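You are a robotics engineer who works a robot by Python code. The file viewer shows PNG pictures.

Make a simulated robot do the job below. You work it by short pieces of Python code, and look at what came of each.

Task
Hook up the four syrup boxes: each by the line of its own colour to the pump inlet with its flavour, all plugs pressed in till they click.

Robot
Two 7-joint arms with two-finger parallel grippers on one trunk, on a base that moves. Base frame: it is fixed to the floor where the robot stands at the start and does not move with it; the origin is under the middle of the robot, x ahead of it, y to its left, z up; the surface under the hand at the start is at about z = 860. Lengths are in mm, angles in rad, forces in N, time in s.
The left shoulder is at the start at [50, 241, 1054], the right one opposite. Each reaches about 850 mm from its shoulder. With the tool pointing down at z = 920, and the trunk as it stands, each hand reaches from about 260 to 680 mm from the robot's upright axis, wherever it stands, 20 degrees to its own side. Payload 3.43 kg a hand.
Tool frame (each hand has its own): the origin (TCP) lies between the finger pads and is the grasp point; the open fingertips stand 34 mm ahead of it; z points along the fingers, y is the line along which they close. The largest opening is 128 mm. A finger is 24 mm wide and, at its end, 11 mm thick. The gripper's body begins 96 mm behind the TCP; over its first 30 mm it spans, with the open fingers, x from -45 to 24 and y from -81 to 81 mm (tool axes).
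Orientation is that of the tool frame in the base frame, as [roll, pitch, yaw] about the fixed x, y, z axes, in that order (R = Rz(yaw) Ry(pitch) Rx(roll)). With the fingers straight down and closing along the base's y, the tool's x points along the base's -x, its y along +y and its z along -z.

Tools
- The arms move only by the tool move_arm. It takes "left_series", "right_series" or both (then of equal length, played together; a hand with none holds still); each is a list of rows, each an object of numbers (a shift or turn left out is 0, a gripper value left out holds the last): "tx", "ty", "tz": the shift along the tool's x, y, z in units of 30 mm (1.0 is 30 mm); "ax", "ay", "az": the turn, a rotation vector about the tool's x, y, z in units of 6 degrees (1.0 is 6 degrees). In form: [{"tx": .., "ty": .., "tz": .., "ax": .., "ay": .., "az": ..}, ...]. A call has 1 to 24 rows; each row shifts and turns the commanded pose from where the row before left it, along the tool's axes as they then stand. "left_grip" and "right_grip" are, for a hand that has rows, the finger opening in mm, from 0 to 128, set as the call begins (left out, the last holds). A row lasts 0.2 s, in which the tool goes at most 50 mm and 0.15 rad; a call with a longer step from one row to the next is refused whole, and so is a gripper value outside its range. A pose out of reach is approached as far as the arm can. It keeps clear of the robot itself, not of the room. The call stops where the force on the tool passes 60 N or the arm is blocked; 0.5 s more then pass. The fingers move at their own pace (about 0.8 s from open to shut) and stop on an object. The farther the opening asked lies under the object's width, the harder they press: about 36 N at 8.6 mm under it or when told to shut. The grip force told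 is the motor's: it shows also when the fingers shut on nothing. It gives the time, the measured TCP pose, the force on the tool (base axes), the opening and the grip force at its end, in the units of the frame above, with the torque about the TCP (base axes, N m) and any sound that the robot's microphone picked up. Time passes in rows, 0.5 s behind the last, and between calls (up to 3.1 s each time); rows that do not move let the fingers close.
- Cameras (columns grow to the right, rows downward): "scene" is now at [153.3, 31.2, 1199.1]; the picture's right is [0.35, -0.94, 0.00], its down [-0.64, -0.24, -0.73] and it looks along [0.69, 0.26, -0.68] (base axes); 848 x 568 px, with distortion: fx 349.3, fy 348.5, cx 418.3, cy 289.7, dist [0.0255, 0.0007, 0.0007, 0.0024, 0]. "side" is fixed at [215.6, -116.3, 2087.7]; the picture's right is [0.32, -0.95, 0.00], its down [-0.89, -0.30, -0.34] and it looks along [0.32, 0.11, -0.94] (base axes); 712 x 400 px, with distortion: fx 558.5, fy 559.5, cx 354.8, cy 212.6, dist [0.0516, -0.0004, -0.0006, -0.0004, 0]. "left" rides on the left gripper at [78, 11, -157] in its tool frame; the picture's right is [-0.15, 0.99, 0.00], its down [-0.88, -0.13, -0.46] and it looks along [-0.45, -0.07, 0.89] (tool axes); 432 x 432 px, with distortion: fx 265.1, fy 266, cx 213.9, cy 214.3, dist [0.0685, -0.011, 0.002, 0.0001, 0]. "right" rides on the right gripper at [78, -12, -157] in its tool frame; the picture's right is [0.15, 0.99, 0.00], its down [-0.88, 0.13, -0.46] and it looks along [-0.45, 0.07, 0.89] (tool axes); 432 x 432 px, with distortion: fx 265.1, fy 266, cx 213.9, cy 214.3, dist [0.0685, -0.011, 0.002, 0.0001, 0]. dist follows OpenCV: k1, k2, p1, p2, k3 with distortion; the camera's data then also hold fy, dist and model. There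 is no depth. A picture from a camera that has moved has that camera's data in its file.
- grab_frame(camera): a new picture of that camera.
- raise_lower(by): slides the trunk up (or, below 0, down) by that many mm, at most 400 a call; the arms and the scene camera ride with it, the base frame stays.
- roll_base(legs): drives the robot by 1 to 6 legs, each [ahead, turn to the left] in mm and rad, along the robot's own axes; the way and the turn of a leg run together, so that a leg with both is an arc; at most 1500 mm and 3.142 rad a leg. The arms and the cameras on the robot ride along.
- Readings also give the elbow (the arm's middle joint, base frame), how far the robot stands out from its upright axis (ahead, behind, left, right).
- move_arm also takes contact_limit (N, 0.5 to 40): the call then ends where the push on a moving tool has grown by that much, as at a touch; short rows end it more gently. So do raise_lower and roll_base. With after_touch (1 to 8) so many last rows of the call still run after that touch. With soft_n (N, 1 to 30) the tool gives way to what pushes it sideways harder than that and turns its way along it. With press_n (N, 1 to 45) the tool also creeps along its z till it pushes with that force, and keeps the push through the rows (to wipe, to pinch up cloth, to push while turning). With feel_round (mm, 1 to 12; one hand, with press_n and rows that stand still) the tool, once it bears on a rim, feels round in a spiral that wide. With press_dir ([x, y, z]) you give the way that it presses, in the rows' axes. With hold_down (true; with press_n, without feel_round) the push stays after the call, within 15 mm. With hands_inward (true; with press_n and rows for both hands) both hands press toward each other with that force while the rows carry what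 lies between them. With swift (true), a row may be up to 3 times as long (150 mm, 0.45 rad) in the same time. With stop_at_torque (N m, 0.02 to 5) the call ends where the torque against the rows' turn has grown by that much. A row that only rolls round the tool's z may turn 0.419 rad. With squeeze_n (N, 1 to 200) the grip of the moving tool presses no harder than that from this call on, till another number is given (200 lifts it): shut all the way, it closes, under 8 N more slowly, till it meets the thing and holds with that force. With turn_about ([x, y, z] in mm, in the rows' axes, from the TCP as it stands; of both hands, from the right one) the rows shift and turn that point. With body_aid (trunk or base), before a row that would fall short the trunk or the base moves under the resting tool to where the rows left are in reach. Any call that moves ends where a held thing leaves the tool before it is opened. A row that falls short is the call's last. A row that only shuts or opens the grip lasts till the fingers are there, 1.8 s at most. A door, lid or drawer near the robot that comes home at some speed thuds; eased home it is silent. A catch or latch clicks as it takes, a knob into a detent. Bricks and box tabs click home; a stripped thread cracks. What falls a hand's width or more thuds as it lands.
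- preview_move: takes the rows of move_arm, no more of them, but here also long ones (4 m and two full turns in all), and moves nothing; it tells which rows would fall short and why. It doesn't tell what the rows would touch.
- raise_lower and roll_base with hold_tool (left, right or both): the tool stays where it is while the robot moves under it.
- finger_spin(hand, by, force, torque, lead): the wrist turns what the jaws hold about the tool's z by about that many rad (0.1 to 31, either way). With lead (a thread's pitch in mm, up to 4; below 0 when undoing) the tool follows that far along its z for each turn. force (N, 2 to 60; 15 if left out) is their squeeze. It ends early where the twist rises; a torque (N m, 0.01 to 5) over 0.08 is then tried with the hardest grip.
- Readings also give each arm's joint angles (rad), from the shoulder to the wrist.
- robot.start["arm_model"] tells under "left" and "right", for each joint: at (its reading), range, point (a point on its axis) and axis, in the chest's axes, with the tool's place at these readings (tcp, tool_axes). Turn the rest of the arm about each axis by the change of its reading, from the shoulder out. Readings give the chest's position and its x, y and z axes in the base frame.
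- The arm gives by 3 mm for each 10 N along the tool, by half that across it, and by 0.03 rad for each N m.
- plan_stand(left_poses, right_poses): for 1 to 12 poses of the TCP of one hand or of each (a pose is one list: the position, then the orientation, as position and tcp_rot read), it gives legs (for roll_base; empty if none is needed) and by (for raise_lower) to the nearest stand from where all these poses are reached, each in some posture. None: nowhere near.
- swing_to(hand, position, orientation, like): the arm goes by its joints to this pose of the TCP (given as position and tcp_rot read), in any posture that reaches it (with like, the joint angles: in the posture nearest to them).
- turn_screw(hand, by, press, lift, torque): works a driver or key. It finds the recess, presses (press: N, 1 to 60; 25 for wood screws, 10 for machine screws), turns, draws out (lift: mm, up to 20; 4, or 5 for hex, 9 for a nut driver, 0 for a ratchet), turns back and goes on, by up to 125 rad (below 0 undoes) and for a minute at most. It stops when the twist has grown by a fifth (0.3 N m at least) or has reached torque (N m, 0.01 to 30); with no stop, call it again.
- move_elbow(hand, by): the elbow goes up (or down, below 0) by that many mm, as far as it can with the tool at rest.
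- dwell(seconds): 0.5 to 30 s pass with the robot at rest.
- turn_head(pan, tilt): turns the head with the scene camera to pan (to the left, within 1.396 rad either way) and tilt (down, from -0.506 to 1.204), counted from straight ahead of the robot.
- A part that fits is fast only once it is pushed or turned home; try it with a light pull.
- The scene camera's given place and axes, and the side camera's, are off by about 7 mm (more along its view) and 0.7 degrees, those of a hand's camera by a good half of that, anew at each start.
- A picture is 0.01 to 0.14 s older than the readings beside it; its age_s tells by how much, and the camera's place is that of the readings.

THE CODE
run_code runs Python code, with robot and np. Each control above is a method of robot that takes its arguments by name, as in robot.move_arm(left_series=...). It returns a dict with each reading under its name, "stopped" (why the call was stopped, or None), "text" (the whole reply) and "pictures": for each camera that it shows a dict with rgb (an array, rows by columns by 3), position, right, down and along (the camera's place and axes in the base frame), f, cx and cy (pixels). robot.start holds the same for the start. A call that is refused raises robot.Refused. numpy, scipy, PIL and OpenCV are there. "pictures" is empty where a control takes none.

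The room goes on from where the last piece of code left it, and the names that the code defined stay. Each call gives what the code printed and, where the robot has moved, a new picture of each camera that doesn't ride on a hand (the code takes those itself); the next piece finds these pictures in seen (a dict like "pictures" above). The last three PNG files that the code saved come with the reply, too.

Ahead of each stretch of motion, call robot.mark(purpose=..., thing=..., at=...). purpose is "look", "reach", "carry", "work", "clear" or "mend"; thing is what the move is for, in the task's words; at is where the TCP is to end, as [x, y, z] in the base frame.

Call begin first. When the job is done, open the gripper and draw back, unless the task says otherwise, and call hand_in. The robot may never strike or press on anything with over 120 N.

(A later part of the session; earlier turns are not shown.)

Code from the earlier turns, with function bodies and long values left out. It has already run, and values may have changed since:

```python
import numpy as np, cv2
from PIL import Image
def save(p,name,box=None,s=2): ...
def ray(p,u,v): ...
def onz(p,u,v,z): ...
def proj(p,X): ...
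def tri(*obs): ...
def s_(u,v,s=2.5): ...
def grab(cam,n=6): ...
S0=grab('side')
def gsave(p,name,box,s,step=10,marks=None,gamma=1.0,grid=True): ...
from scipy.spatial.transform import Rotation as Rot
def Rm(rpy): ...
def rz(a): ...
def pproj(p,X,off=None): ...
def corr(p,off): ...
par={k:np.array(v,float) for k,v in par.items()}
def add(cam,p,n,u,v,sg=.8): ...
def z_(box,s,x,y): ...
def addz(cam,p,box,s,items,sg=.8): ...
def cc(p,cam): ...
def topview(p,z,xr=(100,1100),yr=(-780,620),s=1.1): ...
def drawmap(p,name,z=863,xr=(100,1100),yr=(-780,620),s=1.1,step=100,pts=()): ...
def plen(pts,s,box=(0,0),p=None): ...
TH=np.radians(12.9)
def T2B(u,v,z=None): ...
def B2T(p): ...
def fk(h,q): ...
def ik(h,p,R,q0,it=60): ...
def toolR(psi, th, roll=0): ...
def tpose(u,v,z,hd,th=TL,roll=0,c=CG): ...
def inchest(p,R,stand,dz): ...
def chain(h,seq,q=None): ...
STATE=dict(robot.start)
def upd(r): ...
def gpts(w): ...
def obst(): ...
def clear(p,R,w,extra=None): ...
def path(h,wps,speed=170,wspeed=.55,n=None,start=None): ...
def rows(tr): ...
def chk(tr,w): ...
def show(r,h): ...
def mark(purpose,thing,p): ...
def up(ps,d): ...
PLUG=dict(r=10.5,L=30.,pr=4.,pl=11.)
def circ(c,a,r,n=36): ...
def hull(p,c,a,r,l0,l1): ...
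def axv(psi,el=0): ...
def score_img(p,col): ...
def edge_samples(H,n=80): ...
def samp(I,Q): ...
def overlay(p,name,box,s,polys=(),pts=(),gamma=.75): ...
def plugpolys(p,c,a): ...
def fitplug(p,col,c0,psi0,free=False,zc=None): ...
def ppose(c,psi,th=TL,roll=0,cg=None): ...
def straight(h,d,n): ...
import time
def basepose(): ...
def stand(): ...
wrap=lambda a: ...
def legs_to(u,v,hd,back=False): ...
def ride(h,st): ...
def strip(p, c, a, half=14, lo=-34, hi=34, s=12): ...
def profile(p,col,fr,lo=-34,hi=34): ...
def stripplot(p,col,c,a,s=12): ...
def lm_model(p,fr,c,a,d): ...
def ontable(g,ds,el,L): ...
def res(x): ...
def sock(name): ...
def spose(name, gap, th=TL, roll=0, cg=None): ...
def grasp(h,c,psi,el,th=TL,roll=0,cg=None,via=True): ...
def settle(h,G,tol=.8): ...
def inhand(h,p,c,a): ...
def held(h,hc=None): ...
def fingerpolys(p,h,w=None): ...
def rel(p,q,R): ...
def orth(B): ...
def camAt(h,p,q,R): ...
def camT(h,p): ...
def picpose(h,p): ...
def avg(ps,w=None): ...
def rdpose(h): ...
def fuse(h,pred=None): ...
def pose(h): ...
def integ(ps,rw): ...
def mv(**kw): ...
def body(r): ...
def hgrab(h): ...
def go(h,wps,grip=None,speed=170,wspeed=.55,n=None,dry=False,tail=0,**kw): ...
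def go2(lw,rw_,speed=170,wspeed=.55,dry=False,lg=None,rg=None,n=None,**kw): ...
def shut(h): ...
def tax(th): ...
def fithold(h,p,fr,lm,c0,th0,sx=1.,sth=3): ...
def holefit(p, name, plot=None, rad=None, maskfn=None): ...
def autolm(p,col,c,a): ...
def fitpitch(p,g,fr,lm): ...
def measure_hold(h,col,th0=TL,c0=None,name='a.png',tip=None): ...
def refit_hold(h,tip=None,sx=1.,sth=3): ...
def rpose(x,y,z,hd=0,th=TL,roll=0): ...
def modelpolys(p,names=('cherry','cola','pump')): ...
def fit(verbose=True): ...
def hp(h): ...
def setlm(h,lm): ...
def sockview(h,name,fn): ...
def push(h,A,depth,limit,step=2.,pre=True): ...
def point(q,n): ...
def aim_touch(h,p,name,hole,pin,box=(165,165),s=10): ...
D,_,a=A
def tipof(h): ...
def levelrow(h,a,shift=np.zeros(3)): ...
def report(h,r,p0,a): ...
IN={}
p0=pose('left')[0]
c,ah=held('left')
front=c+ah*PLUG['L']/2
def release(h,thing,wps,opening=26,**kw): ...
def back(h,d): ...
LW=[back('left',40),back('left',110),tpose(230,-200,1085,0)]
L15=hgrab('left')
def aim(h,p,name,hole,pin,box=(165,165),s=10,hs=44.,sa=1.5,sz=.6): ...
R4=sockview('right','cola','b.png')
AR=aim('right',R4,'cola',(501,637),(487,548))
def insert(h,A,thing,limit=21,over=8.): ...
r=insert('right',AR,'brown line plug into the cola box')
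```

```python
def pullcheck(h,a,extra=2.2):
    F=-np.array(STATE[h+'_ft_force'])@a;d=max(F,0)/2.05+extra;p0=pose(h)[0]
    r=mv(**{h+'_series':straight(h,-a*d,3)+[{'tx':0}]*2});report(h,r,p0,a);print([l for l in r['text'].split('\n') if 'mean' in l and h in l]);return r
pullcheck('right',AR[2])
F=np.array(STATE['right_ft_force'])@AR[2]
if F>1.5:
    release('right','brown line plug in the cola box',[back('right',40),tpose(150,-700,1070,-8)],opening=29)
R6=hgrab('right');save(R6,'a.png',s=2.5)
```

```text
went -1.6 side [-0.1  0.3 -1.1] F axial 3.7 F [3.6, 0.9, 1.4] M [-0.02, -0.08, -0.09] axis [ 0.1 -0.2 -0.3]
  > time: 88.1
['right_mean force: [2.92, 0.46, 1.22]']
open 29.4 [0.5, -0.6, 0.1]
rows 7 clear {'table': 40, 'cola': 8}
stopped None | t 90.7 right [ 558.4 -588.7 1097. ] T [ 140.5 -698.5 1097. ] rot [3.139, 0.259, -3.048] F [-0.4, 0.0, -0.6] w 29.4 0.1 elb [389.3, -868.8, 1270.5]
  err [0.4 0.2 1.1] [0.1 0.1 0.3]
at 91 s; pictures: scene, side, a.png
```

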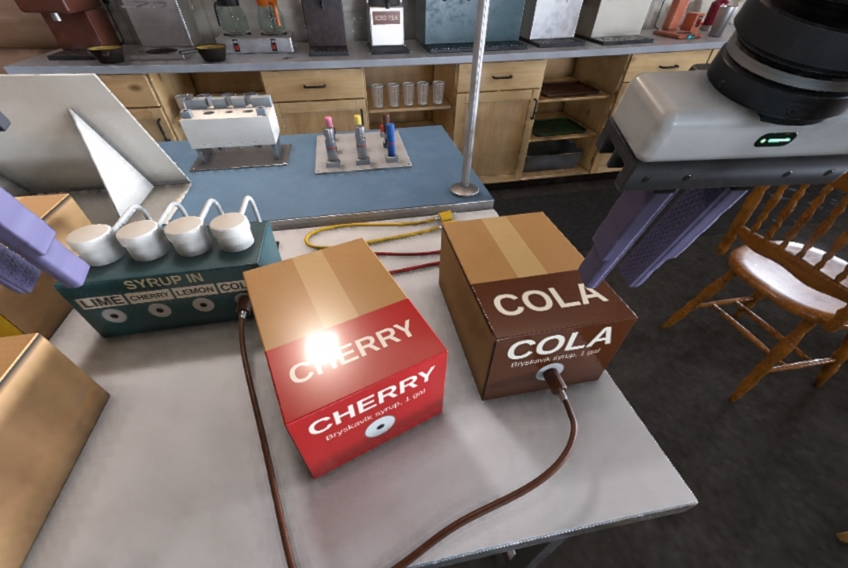

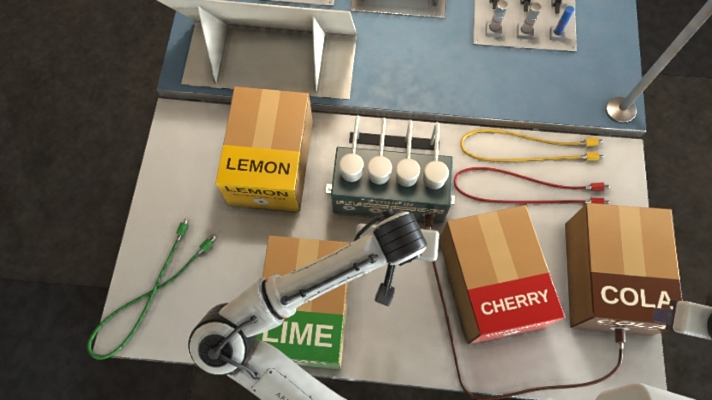

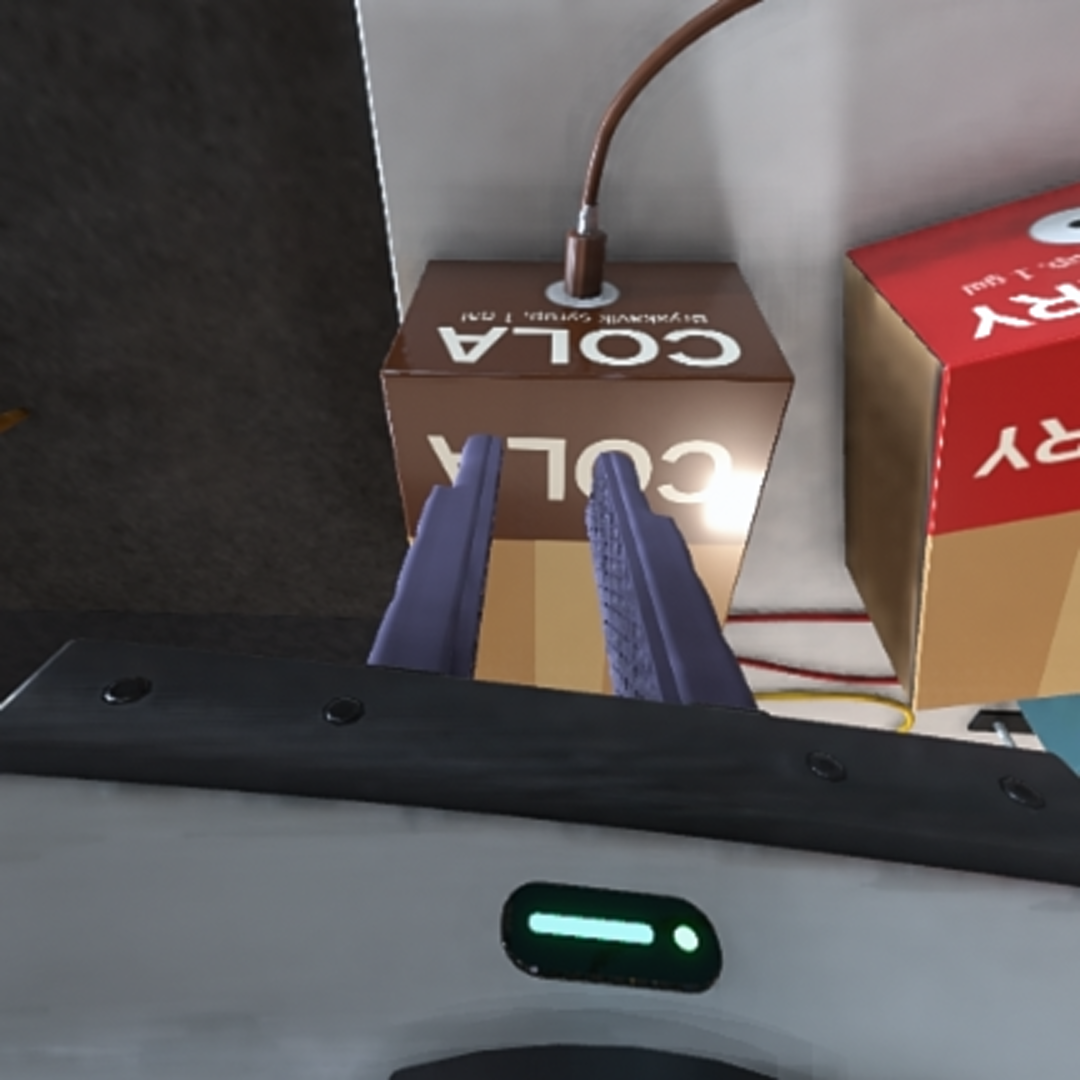

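```python
from scipy.interpolate import splprep,splev
def trace(pts,s,box=(0,0),N=22):
    Sx=cc(S0,'side');Q=np.array([B2T(onz(Sx,*z_(box,s,*a),864))[:2] for a in pts]);tck,_=splprep(Q.T,s=len(Q)*.6);u=np.linspace(0,1,600);X=np.array(splev(u,tck)).T
    d=np.r_[0,np.cumsum(np.linalg.norm(np.diff(X,axis=0),axis=1))];t=np.linspace(0,d[-1],N+1);return np.stack([np.interp(t,d,X[:,0]),np.interp(t,d,X[:,1])],1)
SH=dict(yellow=trace([(1122,268),(950,268),(800,243),(600,193),(420,163),(290,172),(200,210),(174,265),(200,335),(300,390),(450,405),(700,398),(950,385),(1128,378)],8,(440,110)),
 red=trace([(1168,620),(1020,618),(850,592),(650,532),(480,483),(340,465),(220,478),(145,517),(122,570),(150,640),(250,702),(400,730),(700,738),(950,735),(1165,732)],8,(440,110)),
 brown=trace([(467,442),(468,500),(455,560),(440,610),(424,690),(428,750),(448,782),(470,786),(498,768),(512,725),(508,640),(511,520),(509,438)],2.5),
 green=trace([(572,586),(530,630),(495,665),(400,707),(320,750),(288,790),(284,815),(300,835),(340,830),(400,795),(470,730),(540,665),(598,620)],2.5))
def TB():
    o=[(np.array([0,-790,-40.]),np.array([625,404,0.]),np.zeros(2),0.),(np.array([631,-790,-40.]),np.array([1200,404,28.]),np.zeros(2),0.)]
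    for n,q,lo,hi in obst():
        if n=='heads': lo=(30,lo[1]+5,0);hi=(90,hi[1]-5,hi[2]-3)
        o.append((np.array(lo,float)-[0,0,30],np.array(hi,float),B2T(q[:2]),np.radians(q[2])-TH))
    return o
OB=TB()
def sdf(X):
    D=[];Nn=[]
    for lo,hi,c,a in OB:
        R=rz_(a);Y=(X-np.r_[c,0])@R;q=np.maximum(lo-Y,Y-hi);sg=np.where(Y-hi>lo-Y,1.,-1.);pos=np.maximum(q,0);L=np.linalg.norm(pos,axis=1)
        n=np.where(L[:,None]>0,pos/np.maximum(L,1e-9)[:,None],np.eye(3)[q.argmax(1)])*sg
        D.append(L+np.minimum(q.max(1),0));Nn.append(n@R.T)
    return np.array(D),np.array(Nn)
def rz_(a): c,s=np.cos(a),np.sin(a);return np.array([[c,-s,0],[s,c,0],[0,0,1.]])
def skew(v):
    Z=np.zeros(v.shape[:-1]+(3,3));Z[...,0,1]=-v[...,2];Z[...,0,2]=v[...,1];Z[...,1,0]=v[...,2];Z[...,1,2]=-v[...,0];Z[...,2,0]=-v[...,1];Z[...,2,1]=v[...,0];return Z
class Rod:
    # units: mm, force in weight of 1 mm of line. Body 0 and -1 are plugs; x axis runs from plug 0 toward plug -1
    def __init__(s,shape,EI=1.3e7,mp=250,mu=.6,tw=.8,now=None):
        def fr(sh):
            d=np.diff(sh,axis=0);an=np.unwrap(np.arctan2(d[:,1],d[:,0]));return np.r_[an[0],an,an[-1]],np.linalg.norm(d,axis=1)
        an,l=fr(shape);s.l=np.r_[26.5,l,26.5];R=np.array([rz_(a) for a in an]);s.rest=R[:-1].transpose(0,2,1)@R[1:]
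        if now is not None: shape=now;R=np.array([rz_(a) for a in fr(now)[0]])
        s.R=R;s.x0=np.r_[shape[0],9.3]-R[0][:,0]*26.5
        n=len(s.l);k=EI/l.mean()*np.ones(n-1);k[[0,-1]]*=2;s.K=k[:,None]*np.array([tw,1,1]);s.mu=mu;s.n=n
        pts=[(0,-24.5,3.8,.1*mp),(0,-9,9.3,.4*mp),(0,9,9.3,.5*mp)]+[(i,s.l[i]*f,3.4,s.l[i]/2) for i in range(1,n-1) for f in(.25,.75)]+[(n-1,17.5,9.3,.5*mp),(n-1,35.5,9.3,.4*mp),(n-1,51,3.8,.1*mp)]
        s.rad=np.array([p[2] for p in pts]);s.m=np.array([p[3] for p in pts]);s.A=np.zeros((len(pts),n))
        for j,(i,o,_,_) in enumerate(pts): s.A[j,:i]=s.l[:i];s.A[j,i]=o
        s.fn=None
    def X(s,x0=None,R=None): return (s.x0 if x0 is None else x0)+s.A@(s.R if R is None else R)[:,:,0]
    def plug(s,e):
        return (s.x0.copy(),-s.R[0][:,0]) if e==0 else (s.x0+s.l@s.R[:,:,0],s.R[-1][:,0])
    def frame(s,e): return s.R[0]@rz_(np.pi) if e==0 else s.R[-1]
    def step(s,holds,it=25,contact=True):
        Xp=s.X();n=s.n;kc=400.
        def fric():
            D,N=sdf(s.X());pen=np.maximum(s.rad-D,0);b,j=np.nonzero(pen>0);return j,N[b,j],np.minimum(kc*pen[b,j],3000)*s.mu
        fj,fN,fF=fric() if contact else (np.zeros(0,int),np.zeros((0,3)),np.zeros(0));fT=np.eye(3)-fN[:,:,None]*fN[:,None,:]
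        def ev(x0,R,grad):
            X=s.X(x0,R);rel=s.rest.transpose(0,2,1)@R[:-1].transpose(0,2,1)@R[1:];w=Rot.from_matrix(rel).as_rotvec()
            E=.5*(s.K*w*w).sum()+s.m@X[:,2]+.5*.002*(s.m[:,None]*(X-Xp)**2).sum()
            g=np.zeros_like(X);g[:,2]=s.m;g+=.002*s.m[:,None]*(X-Xp);Hx=np.eye(3)*(.002*s.m)[:,None,None]
            if contact:
                D,N=sdf(X);pen=np.maximum(s.rad-D,0);E+=.5*kc*(pen**2).sum();g-=kc*(pen[:,:,None]*N).sum(0);Hx=Hx+kc*np.einsum('bj,bja,bjc->jac',(s.rad-D>-.05)*1.,N,N)
                u=np.einsum('kab,kb->ka',fT,(X-Xp)[fj]);un=np.sqrt((u*u).sum(1)+.01);E+=fF@un;np.add.at(g,fj,(fF/un)[:,None]*u);np.add.at(Hx,fj,(fF/un)[:,None,None]*fT)
            hs=[]
            for e,(c,F) in holds.items():
                A=np.zeros(n) if e==0 else s.l;d=x0+A@R[:,:,0]-c;i=0 if e==0 else n-1;wv=Rot.from_matrix(R[i]@(F@rz_(np.pi) if e==0 else F).T).as_rotvec()
                E+=.5*3e3*d@d+.5*1e8*wv@wv;hs.append((A,d,i,wv))
            if not grad: return E
            Sx=-skew(R[:,:,0]);Jf=lambda A:np.concatenate([np.broadcast_to(np.eye(3),(len(A),3,3)),(A[:,:,None,None]*Sx).transpose(0,2,1,3).reshape(len(A),3,3*n)],2)
            J=Jf(s.A);J2=J.reshape(-1,3*n+3);G=J2.T@g.ravel();H=J2.T@(Hx@J).reshape(-1,3*n+3)
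            Jr=np.eye(3)+.5*skew(w)+skew(w)@skew(w)/12;B=Jr@R[1:].transpose(0,2,1);tq=np.einsum('kab,ka->kb',B,s.K*w);Hk=B.transpose(0,2,1)@(s.K[:,:,None]*B)
            for k in range(n-1):
                a=slice(3+3*k,6+3*k);b=slice(6+3*k,9+3*k);G[a]-=tq[k];G[b]+=tq[k];H[a,a]+=Hk[k];H[b,b]+=Hk[k];H[a,b]-=Hk[k];H[b,a]-=Hk[k]
            for A,d,i,wv in hs:
                Jh=Jf(A[None])[0];G+=3e3*Jh.T@d;H+=3e3*Jh.T@Jh;a=slice(3+3*i,6+3*i);G[a]+=1e8*wv;H[a,a]+=1e8*np.eye(3)
            H[3:,3:]+=np.eye(3*n)*2e3
            return E,G,H
        for k in range(it):
            E,G,H=ev(s.x0,s.R,True);d=-np.linalg.solve(H,G);t=min(1,.25/max(1e-9,np.abs(d[3:]).max()))
            for _ in range(12):
                x0=s.x0+t*d[:3];R=Rot.from_rotvec(t*d[3:].reshape(-1,3)).as_matrix()@s.R
                if ev(x0,R,False)<E: break
                t*=.4
            else: break
            mvd=np.abs(s.X(x0,R)-s.X()).max();s.x0,s.R=x0,R
            if mvd<.03 and k>2: break
def PF(u,v,z,hd,roll=0,pitch=0): return np.array([u,v,z],float),Rot.from_euler('ZYX',[hd,-pitch,-roll],degrees=True).as_matrix()
def run(rod,wps,fixed={},ds=7,rec=None,settle=6,contact=True):
    # wps: {end:[(c,F),...]}
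    m=len(list(wps.values())[0]);cur={e:(rod.plug(e)[0],rod.frame(e)) for e in wps}
    for k in range(m):
        n=int(max(max(np.linalg.norm(wps[e][k][0]-cur[e][0])/ds,Rot.from_matrix(wps[e][k][1]@cur[e][1].T).magnitude()/.06) for e in wps))+1
        for t in np.linspace(0,1,n+1)[1:]:
            h={e:(cur[e][0]+(wps[e][k][0]-cur[e][0])*t,Rot.from_rotvec(Rot.from_matrix(wps[e][k][1]@cur[e][1].T).as_rotvec()*t).as_matrix()@cur[e][1]) for e in wps};rod.step({**h,**fixed},contact=contact,it=14)
        for _ in range(settle): rod.step({**h,**fixed},contact=contact,it=14)
        cur={e:wps[e][k] for e in wps}
        if rec is not None: rec.append(rod.X().copy())
t0=time.time()
for EI in(1.0e7,1.6e7):
    rod=Rod(SH['brown'],EI);rod.x0[2]+=260
    run(rod,{0:[PF(264,438,270,13.4)],-1:[PF(301,151,270,8.4)]},contact=False,ds=25,settle=15);X=rod.X();print(EI,X[X[:,0].argmin()],'seen',[-10,243,167])
print(time.time()-t0)
```

```text
10000000.0 [ -6.  268.7 133.9] seen [-10, 243, 167]
16000000.0 [-25.7 265.6 175.5] seen [-10, 243, 167]
0.5234503746032715
at 91 s; pictures: none, as the robot has not moved
```

```python
def plotsim(recs,name,titles=None,ur=(-200,660),vr=(-820,460),s=.62,cols=2):
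    tiles=[]
    for i,rec in enumerate(recs):
        im=np.full((int((ur[1]-ur[0])*s),int((vr[1]-vr[0])*s),3),255,np.uint8);f=lambda P_:np.stack([(vr[1]-P_[:,1])*s,(ur[1]-P_[:,0])*s],1).round().astype(np.int32)
        for lo,hi,c,a in OB:
            Q=np.array([[lo[0],lo[1],0],[hi[0],lo[1],0],[hi[0],hi[1],0],[lo[0],hi[1],0]])@rz_(a).T+np.r_[c,0];cv2.polylines(im,[f(Q)],True,(90,90,90),1)
        for k,X in enumerate(rec):
            last=k==len(rec)-1;col=(220,0,0) if last else tuple(int(x) for x in cv2.applyColorMap(np.uint8([[40+170*k/len(rec)]]),cv2.COLORMAP_WINTER)[0,0][::-1])
            cv2.polylines(im,[f(X)],False,col,2 if last else 1,cv2.LINE_AA)
            for j in(1,-2): cv2.circle(im,tuple(int(x) for x in f(X[[j]])[0]),4,col,-1 if last else 1);cv2.putText(im,str(int(X[j,2])),tuple(int(x)+6 for x in f(X[[j]])[0]),0,.38,col,1)
            if last:
                for j in(12,24,36): cv2.putText(im,str(int(X[j,2])),tuple(int(x)+4 for x in f(X[[j]])[0]),0,.35,(120,0,120),1)
        if titles: cv2.putText(im,titles[i],(5,im.shape[0]-8),0,.45,(0,0,0),1)
        tiles.append(im)
    while len(tiles)%cols: tiles.append(np.full_like(tiles[0],255))
    Image.fromarray(np.vstack([np.hstack(tiles[i:i+cols]) for i in range(0,len(tiles),cols)])).save(name)
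def desc(rod,e): c,a=rod.plug(e);return f'{c.round()} hd {np.degrees(np.arctan2(a[1],a[0])):.0f} el {np.degrees(np.arcsin(a[2])):.0f}'
def trial(line,e,wps,name,sets=((100,.5),(250,.6),(250,1.),(500,1.)),now=None,**kw):
    recs=[];tt=[];rods=[]
    for mp,mu in sets:
        rod=Rod(SH[line],1.4e7,mp,mu,now=now)
        for _ in range(5): rod.step({})
        rec=[rod.X()];run(rod,{e:wps},rec=rec);recs.append(rec);tt.append(f'mp{mp} mu{mu} free '+desc(rod,-1-e));print(tt[-1]);rods.append(rod)
    plotsim(recs,name,tt,**kw);return rods
t0=time.time()
RA=trial('red',0,[PF(483,-665,120,-81),PF(470,-520,230,-60),PF(400,-330,240,-30),PF(290,-200,200,-5),PF(300,-170,90,0),PF(351,-163,44,0)],'a.png',vr=(-820,100),s=.8)
RB=trial('red',-1,[PF(446,-665,150,-81),PF(400,-640,260,-60),PF(260,-560,260,-25),PF(120,-490,200,10),PF(70,-480,90,17),PF(107,-469,44,17.6)],'b.png',vr=(-820,100),s=.8)
print(time.time()-t0)
```

```text
mp100 mu0.5 free [ 409. -577.   92.] hd -72 el -4
mp250 mu0.6 free [ 403. -622.   10.] hd -79 el -10
mp250 mu1.0 free [ 403. -623.   10.] hd -79 el -8
mp500 mu1.0 free [ 407. -600.   12.] hd -78 el -20
mp100 mu0.5 free [ 503. -362.   13.] hd 14 el -23
mp250 mu0.6 free [ 538. -433.   12.] hd -2 el -19
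mp250 mu1.0 free [ 116. -555.    9.] hd -2 el 2
mp500 mu1.0 free [ 441. -587.   11.] hd -61 el -17
84.74767518043518
at 91 s; pictures: a.png, b.png
```

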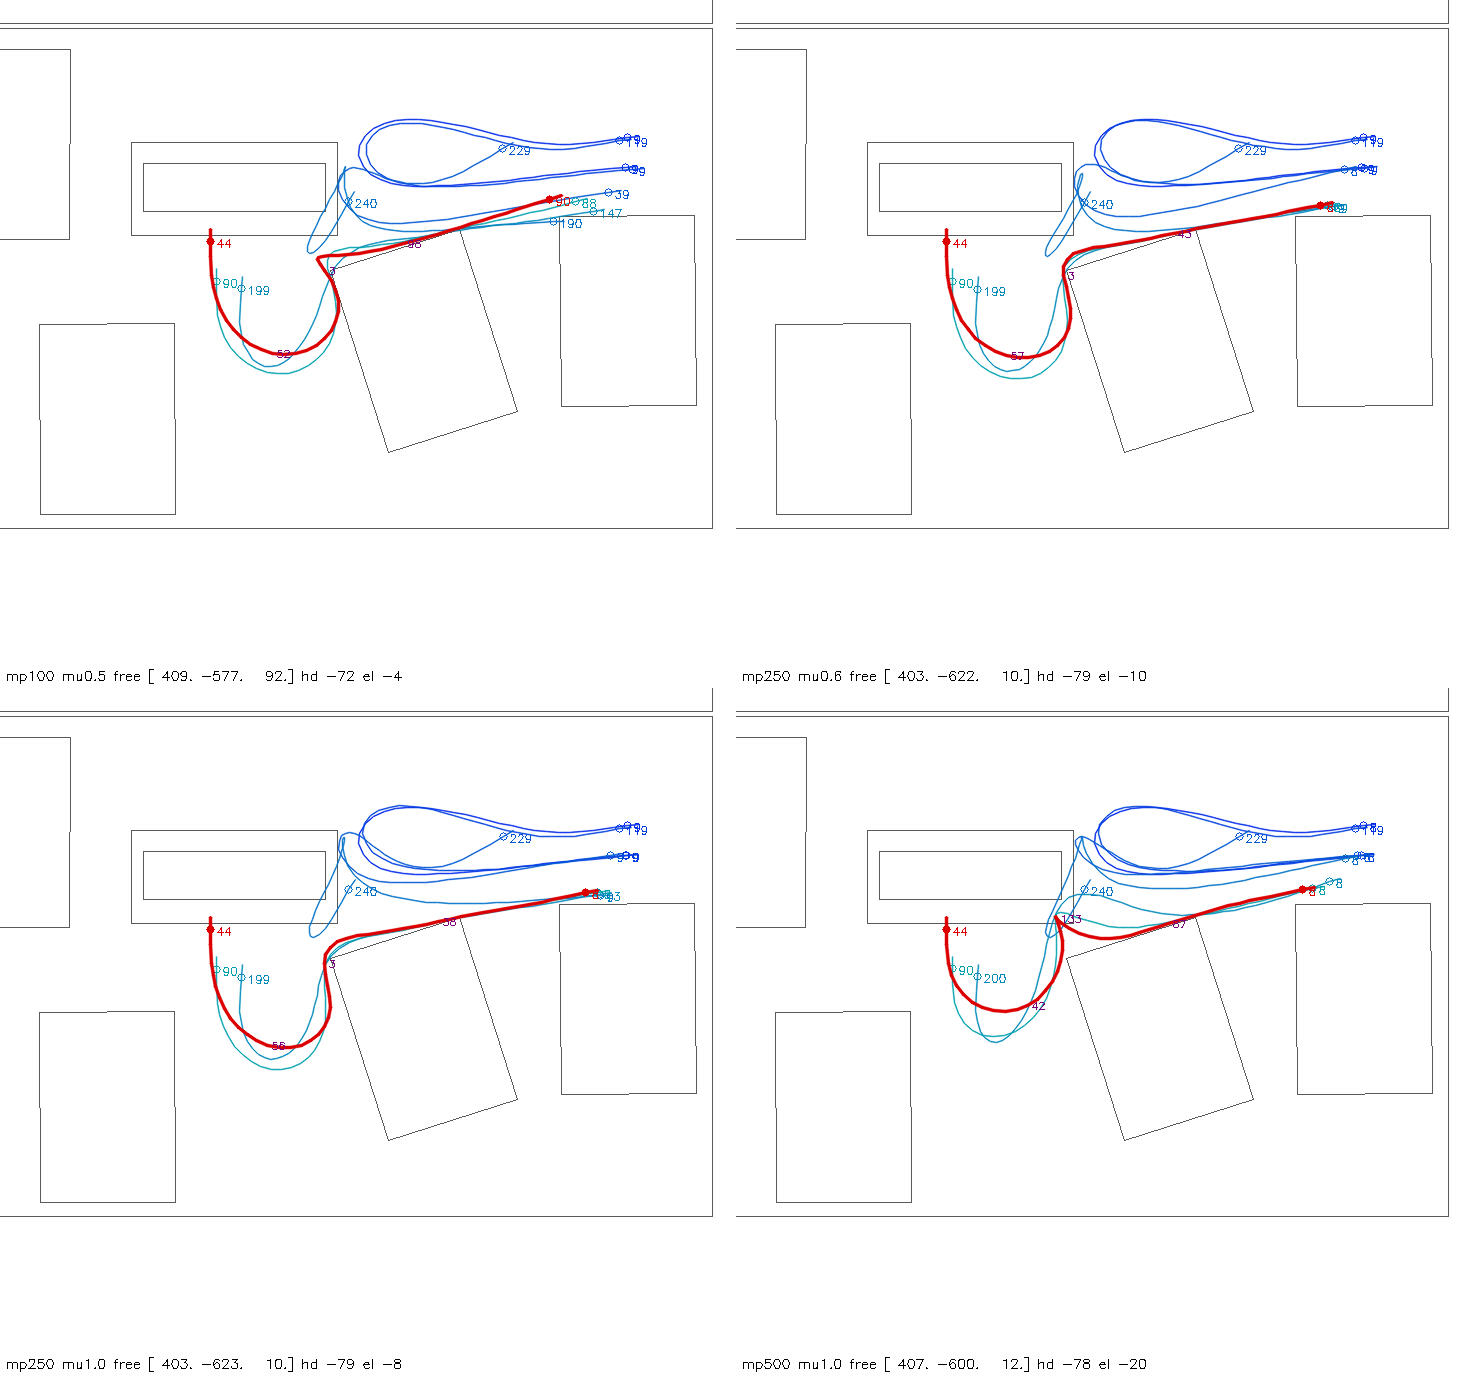

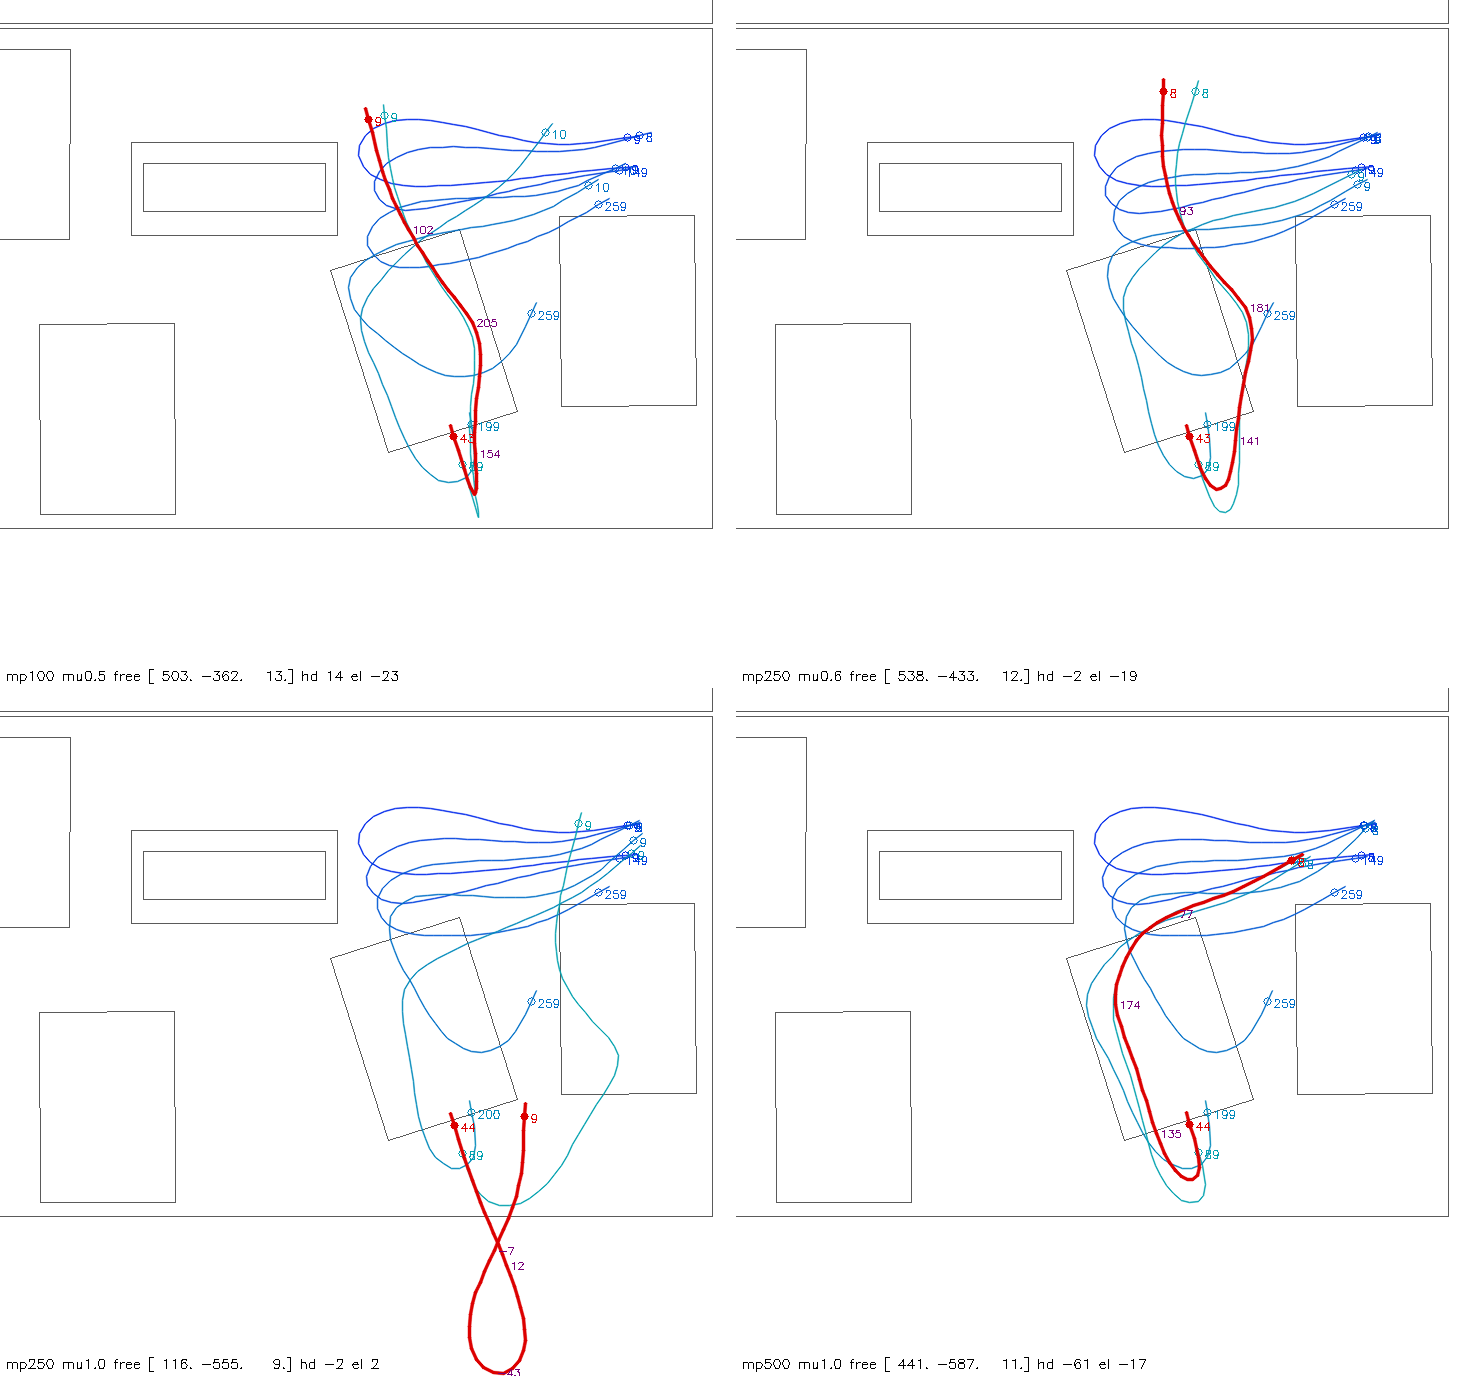

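```python
for line in('red','yellow'):
  for e in(0,-1):
    for mp in(100,250,500):
        rod=Rod(SH[line],1.4e7,mp);c,a=rod.plug(e);hd=np.degrees(np.arctan2(a[1],a[0]))
        run(rod,{e:[PF(c[0],c[1],c[2],hd)]},contact=False,settle=40);X=(rod.X()-c)@rz_(np.radians(hd));c2,a2=rod.plug(-1-e)
        print(line,e,mp,'free (fwd,left,up)',((c2-c)@rz_(np.radians(hd))).round(),np.array2string(a2@rz_(np.radians(hd)),precision=2),'apex',X[24].round(),'lowest',X[:,2].min().round())
for mp,mu in((100,.5),(100,1),(250,.5),(250,1),(500,.5),(500,1)):
    rod=Rod(SH['green'],1.4e7,mp,mu)
    for _ in range(5): rod.step({})
    c,a=rod.plug(-1);run(rod,{-1:[PF(c[0],c[1],100,-41),PF(c[0]-128,c[1]+29,100,-41)]},ds=10);s1=desc(rod,0)
    run(rod,{-1:[PF(215,215,85,-28),PF(292,281,45,-8)]},ds=10);print(mp,mu,'g1',s1,'|',desc(rod,0),' seen (249,197) | (243,210)')
```

```text
red 0 100 free (fwd,left,up) [ -36.  -48. -303.] [ 0.78 -0.16 -0.6 ] apex [-298.   55. -124.] lowest -318.0
red 0 250 free (fwd,left,up) [ -88.  -35. -390.] [ 0.54 -0.14 -0.83] apex [-290.   63. -139.] lowest -410.0
red 0 500 free (fwd,left,up) [-125.  -24. -465.] [ 0.31 -0.14 -0.94] apex [-266.   79. -172.] lowest -488.0
red -1 100 free (fwd,left,up) [ -27.   51. -311.] [ 0.69  0.16 -0.71] apex [-303.   26. -133.] lowest -328.0
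red -1 250 free (fwd,left,up) [ -81.   48. -394.] [ 0.4   0.16 -0.9 ] apex [-299.   13. -151.] lowest -416.0
red -1 500 free (fwd,left,up) [-118.   43. -466.] [ 0.16  0.14 -0.98] apex [-281.  -11. -185.] lowest -490.0
yellow 0 100 free (fwd,left,up) [ -32.  -43. -259.] [ 0.82 -0.11 -0.56] apex [-289.   40. -100.] lowest -272.0
yellow 0 250 free (fwd,left,up) [ -81.  -32. -342.] [ 0.59 -0.1  -0.8 ] apex [-285.   48. -113.] lowest -362.0
yellow 0 500 free (fwd,left,up) [-118.  -23. -415.] [ 0.37 -0.11 -0.92] apex [-267.   62. -144.] lowest -438.0
yellow -1 100 free (fwd,left,up) [ -23.   47. -264.] [ 0.75  0.12 -0.65] apex [-291.   33. -108.] lowest -280.0
yellow -1 250 free (fwd,left,up) [ -74.   45. -346.] [ 0.48  0.13 -0.87] apex [-290.   23. -123.] lowest -367.0
yellow -1 500 free (fwd,left,up) [-112.   42. -417.] [ 0.23  0.13 -0.96] apex [-277.    3. -156.] lowest -440.0
100 0.5 g1 [212. 182.   9.] hd -31 el 0 | [267. 206.   9.] hd -29 el 3  seen (249,197) | (243,210)
100 1 g1 [234. 178.   9.] hd -35 el 0 | [231. 182.   9.] hd -45 el 3  seen (249,197) | (243,210)
250 0.5 g1 [225. 189.   9.] hd -30 el 0 | [247. 187.   9.] hd -37 el 3  seen (249,197) | (243,210)
250 1 g1 [244. 183.   9.] hd -32 el 0 | [237. 186.   9.] hd -43 el 3  seen (249,197) | (243,210)
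500 0.5 g1 [243. 188.   9.] hd -33 el 0 | [240. 191.   9.] hd -42 el 2  seen (249,197) | (243,210)
500 1 g1 [254. 182.   9.] hd -32 el 1 | [248. 186.   9.] hd -41 el 2  seen (249,197) | (243,210)
at 91 s; pictures: none, as the robot has not moved
```

```python
SETS=((200,.7),(250,1.),(500,1.))
t0=time.time()
print('red A');trial('red',-1,[PF(446,-669,100,-81),PF(410,-685,170,-92),PF(270,-700,170,-115)],'a.png',sets=SETS,vr=(-900,-100),ur=(0,660),s=.8,cols=3)
print('red B');trial('red',-1,[PF(446,-669,100,-81),PF(410,-670,170,-100),PF(260,-640,160,-135)],'b.png',sets=SETS,vr=(-900,-100),ur=(0,660),s=.8,cols=3)
print('yellow');trial('yellow',-1,[PF(561,-664,100,-81),PF(450,-680,180,-92),PF(270,-700,170,-115)],'c.png',sets=SETS,vr=(-900,-100),ur=(0,660),s=.8,cols=3)
print(time.time()-t0)
for th in(0,5,10,15):
    for ro in(0,4):
        cg=np.array([-3,0,28.9 if th==15 else 28.5]);print(th,ro,{k:round(v,1) for k,v in clear(*tpose(446,-669,869,-84,np.radians(th),ro,cg),27).items() if v<30})
```

```text
red A
mp200 mu0.7 free [ 483. -743.   11.] hd -68 el -15
mp250 mu1.0 free [ 487. -698.   12.] hd -61 el -19
mp500 mu1.0 free [ 484. -680.   11.] hd -58 el -19
red B
mp200 mu0.7 free [ 483. -716.   10.] hd -73 el -10
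mp250 mu1.0 free [ 487. -690.   10.] hd -71 el -13
mp500 mu1.0 free [ 486. -679.   10.] hd -70 el -13
yellow
mp200 mu0.7 free [ 563. -713.   11.] hd -47 el -15
mp250 mu1.0 free [ 597. -684.   11.] hd -36 el -14
mp500 mu1.0 free [ 598. -674.   10.] hd -33 el -14
28.89650273323059
0 0 {'table': np.float64(3.7), 'cola': 5.3}
0 4 {'table': np.float64(2.0), 'cola': 9.7}
5 0 {'table': np.float64(2.4), 'cola': 2.5}
5 4 {'table': np.float64(0.7), 'cola': 6.9}
10 0 {'table': np.float64(1.2), 'cola': -1.2}
10 4 {'table': np.float64(-0.5), 'cola': 3.2}
15 0 {'table': np.float64(0.4), 'cola': -5.5}
15 4 {'table': np.float64(-1.3), 'cola': -1.1}
at 91 s; pictures: a.png, b.png, c.png
```

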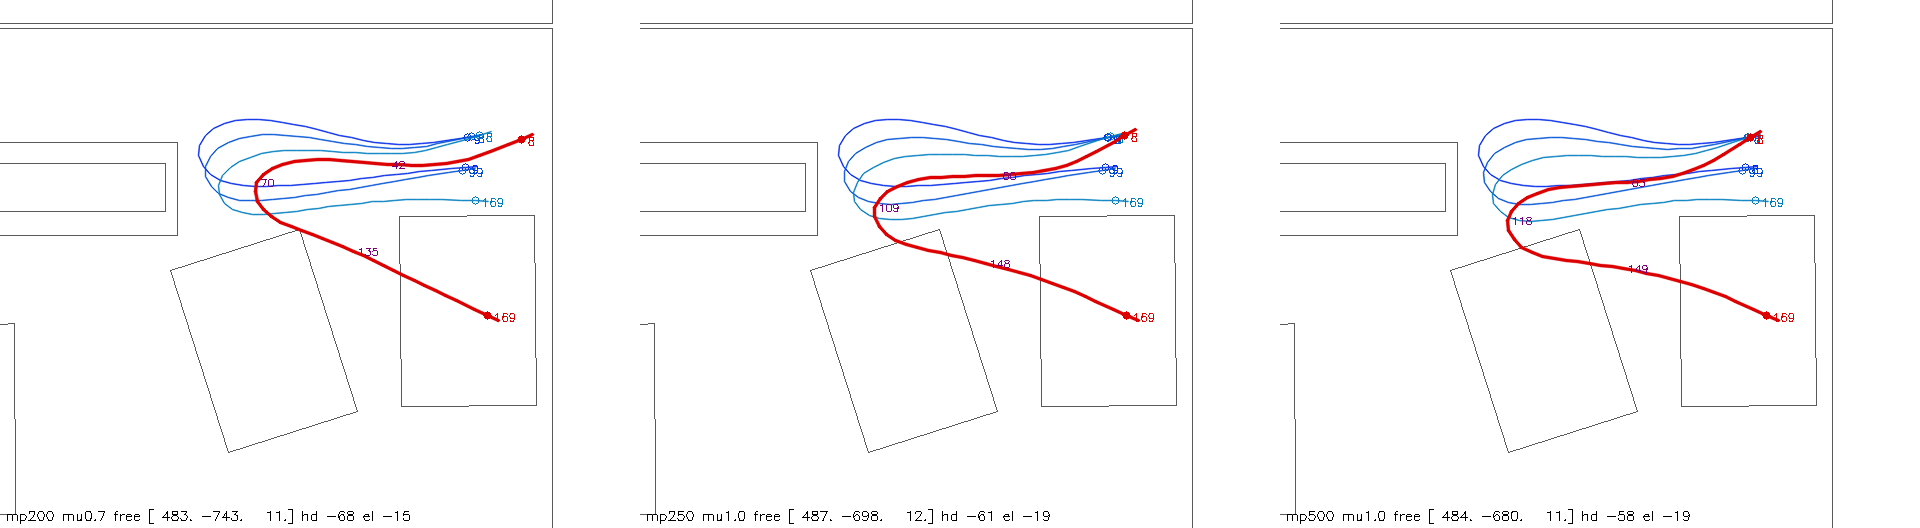

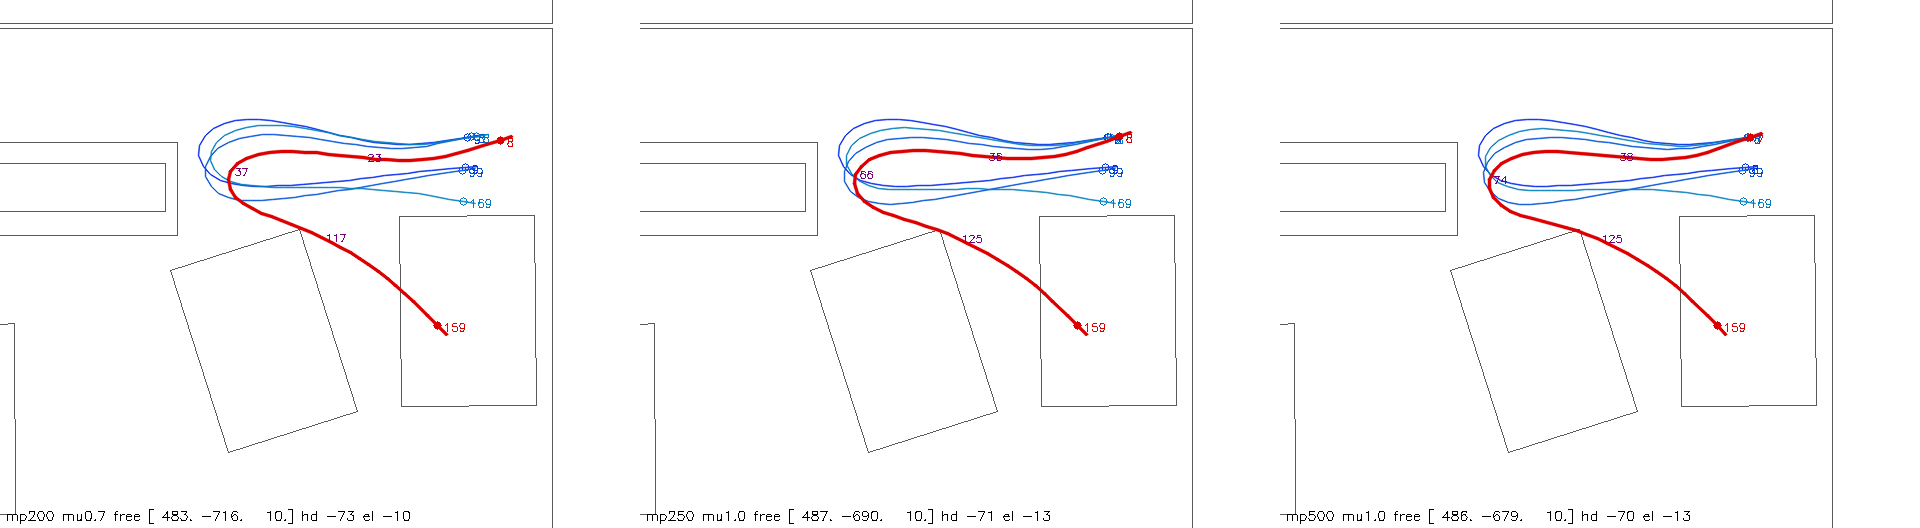

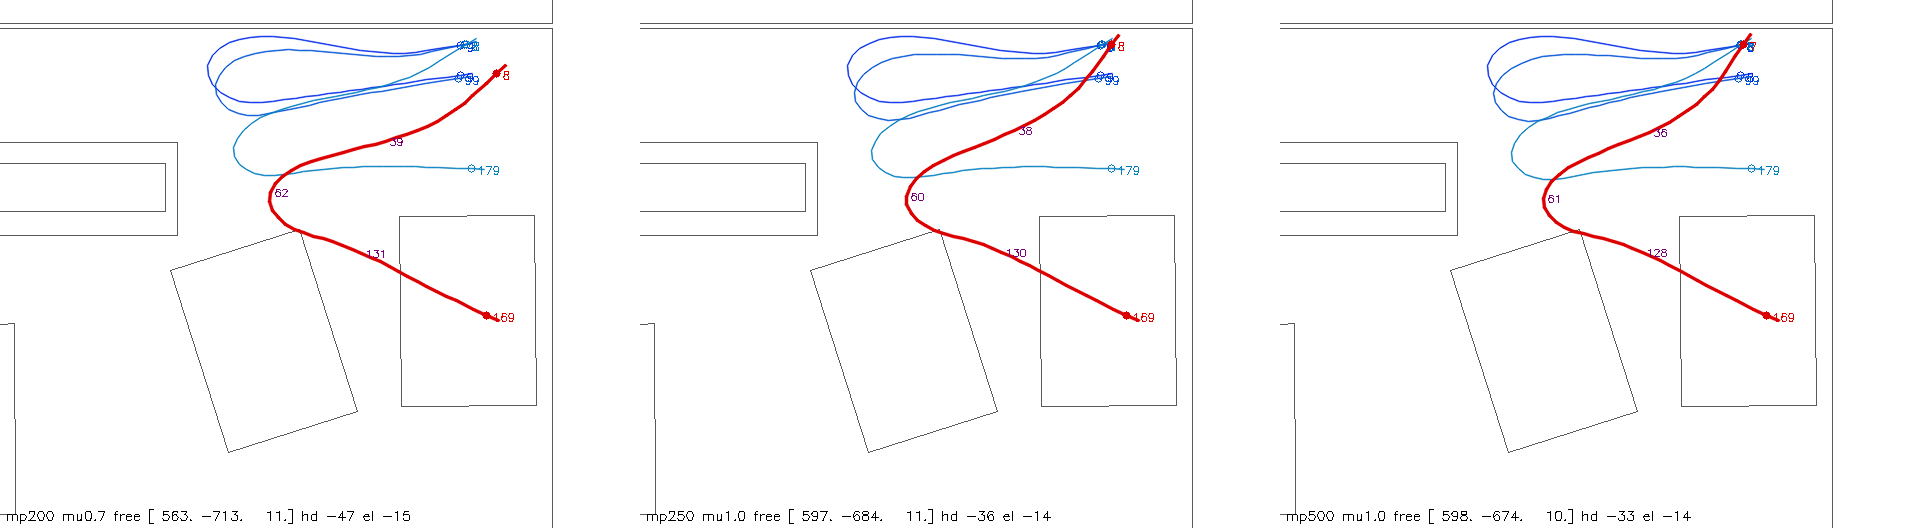

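```python
def preview_at(st,lw=None,rw=None):
    # express world poses as seen from stand st, in the present stand
    b,hh=basepose();Rb=rz(hh-(np.radians(st[2])+TH));o=T2B(st[0],st[1],0);f=lambda ps:(np.r_[b,0]+Rb@(ps[0]-o),Rb@ps[1]);kw={}
    for h,w in(('left',lw),('right',rw)):
        if w: kw[h+'_series']=rows(path(h,[f(x) for x in w],n=20))
    print(st,robot.preview_move(**kw)['text'])
u0,v0,_=stand();print(stand())
CG0=np.array([-3,0,27.8])
R2G=tpose(446,-669,869,-84,0,4,CG0);R2H=tpose(270,-670,1035,-120,0,-22,CG0);R1G=tpose(486,-690,871,-68,np.radians(0))
ql=np.array(STATE['left_joint angles']);qr=np.array(STATE['right_joint angles'])
chain('right',[('r2 up',(u0,v0,22),93,up(R2G,60)),('r2',(u0,v0,22),93,R2G),('lift',(u0,v0,22),93,up(R2G,150))]+[(f'hold {h}',(u0,v0,h),93,R2H) for h in(22,0,-25,-45,-55)],qr)
chain('left',[(f'r1 {h}',(u0,v0,h),93,R1G) for h in(-50,-55,-60)],ql)
preview_at((u0,v0,22),rw=[up(R2G,160),R2G]);preview_at((u0,v0,22),rw=[R2H]);preview_at((u0,v0,-55),lw=[up(R1G,200),R1G],rw=[R2H])
```

```text
[-231.  -441.6  -11.3]
r2 up        err   0.0 q [ 1.83  0.86 -1.92  0.95 -1.32  1.61 -1.23] tcp [ 545.2 -462.1 -189.1] reach 560 elb [ 260.3 -464.4   49. ]
r2           err   0.0 q [ 1.72  0.87 -1.94  0.97 -1.32  1.49 -1.23] tcp [ 545.2 -462.1 -249.1] reach 559 elb [ 262.8 -466.    25.5]
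lift         err   0.0 q [ 1.97  0.79 -1.9   0.82 -1.32  1.8  -1.28] tcp [ 545.2 -462.1  -99.1] reach 575 elb [ 265.4 -448.5   84.3]
hold 22      err   0.0 q [ 2.32  1.32 -1.9   2.2  -1.57  1.86  0.14] tcp [ 374.9 -389.4  -85. ] reach 312 elb [ 124.9 -536.3   61.4]
hold 0       err   0.0 q [ 2.14  0.73 -1.84  1.86 -1.52  1.58  0.03] tcp [ 493.4 -220.6  -85. ] reach 396 elb [ 259.4 -432.4  126.8]
hold -25     err   0.0 q [ 2.01  0.12 -1.73  1.38 -1.49  1.46 -0.24] tcp [540.5   8.6 -85. ] reach 496 elb [ 331.9 -259.1  129.2]
hold -45     err   0.0 q [ 1.97 -0.38 -1.65  0.88 -1.47  1.42 -0.56] tcp [504.9 192.9 -85. ] reach 569 elb [ 309.9 -108.6  106.6]
hold -55     err 104.5 q [ 2.01 -0.38 -1.67  0.91 -1.42  1.3  -0.51] tcp [463.7 277.7 -85. ] reach 601 elb [ 304.3 -107.3  117.9]
r1 -50       err   6.6 q [ 1.56  0.26 -1.91  0.05  1.91 -1.54 -0.55] tcp [ 648.3  390.5 -247.2] reach 617 elb [354.5 301.6 -11.1]
r1 -55       err  12.1 q [ 1.56  0.37 -1.92  0.05  1.92 -1.56 -0.55] tcp [ 611.8  445.5 -247.2] reach 598 elb [345.3 336.9  -9.7]
r1 -60       err  28.7 q [ 1.56  0.48 -1.94  0.05  1.94 -1.59 -0.57] tcp [ 570.7  497.1 -247.2] reach 580 elb [333.2 368.2 -10.2]
(np.float64(-230.9683619315483), np.float64(-441.57885610726373), 22) every row is in reach
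(np.float64(-230.9683619315483), np.float64(-441.57885610726373), 22) every row is in reach
(np.float64(-230.9683619315483), np.float64(-441.57885610726373), -55) left hand would fall short: row 10, 11 (row 10: the arm is stretched; short by 6.0 mm and 0.035 rad; another posture of the arm reaches the last pose; with body_aid the robot looks for a place from which the rows are in reach)
right hand would fall short: row 16, 17, 18, 19, 20 (row 16: the arm would meet the robot's body; short by 17.0 mm and 0.035 rad; no clear posture reaches the last pose from here; it does with the tool turned by [0.436, 0.209, 0.192] rad about the base axes; with body_aid the robot looks for a place from which the rows are in reach)
at 91 s; pictures: scene, side
```

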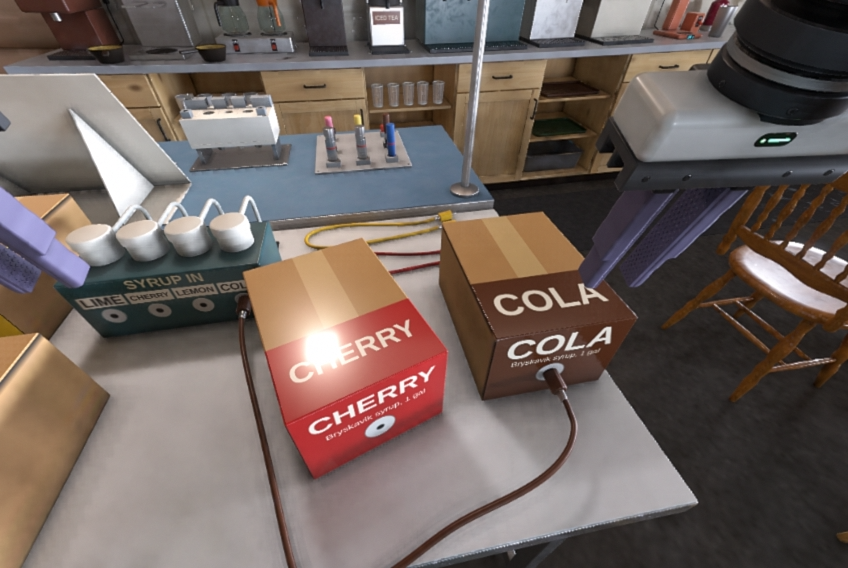

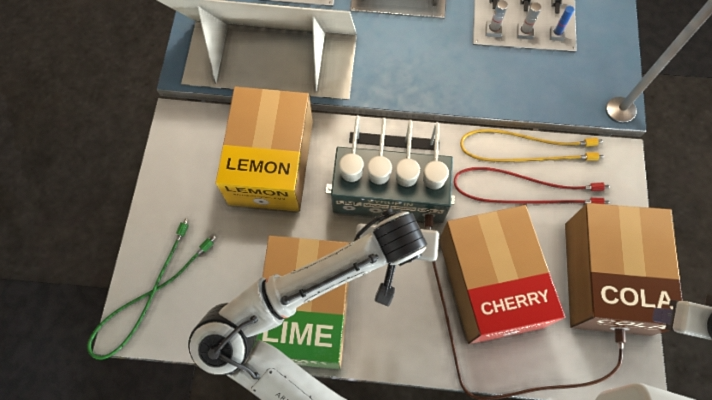

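```python
SETS=((150,.7),(300,1.),(500,1.))
t0=time.time()
WR=[PF(446,-669,130,-84),PF(390,-630,380,-65,-20,0),PF(290,-490,530,-30,-28,15),PF(270,-270,530,0,-25,22),PF(270,-260,330,0,-12,10),PF(200,-380,220,15,0,0),PF(75,-470,150,20),PF(107,-469,44,17.6)]
rods=trial('red',-1,WR,'a.png',sets=SETS,vr=(-800,50),ur=(-250,660),s=.75,cols=3)
print(time.time()-t0)
```

```text
mp150 mu0.7 free [  84. -368.   21.] hd 35 el 9
mp300 mu1.0 free [ 107. -489.  129.] hd 2 el 19
mp500 mu1.0 free [ 128. -548.    9.] hd -1 el 0
32.04005527496338
at 91 s; pictures: a.png
```

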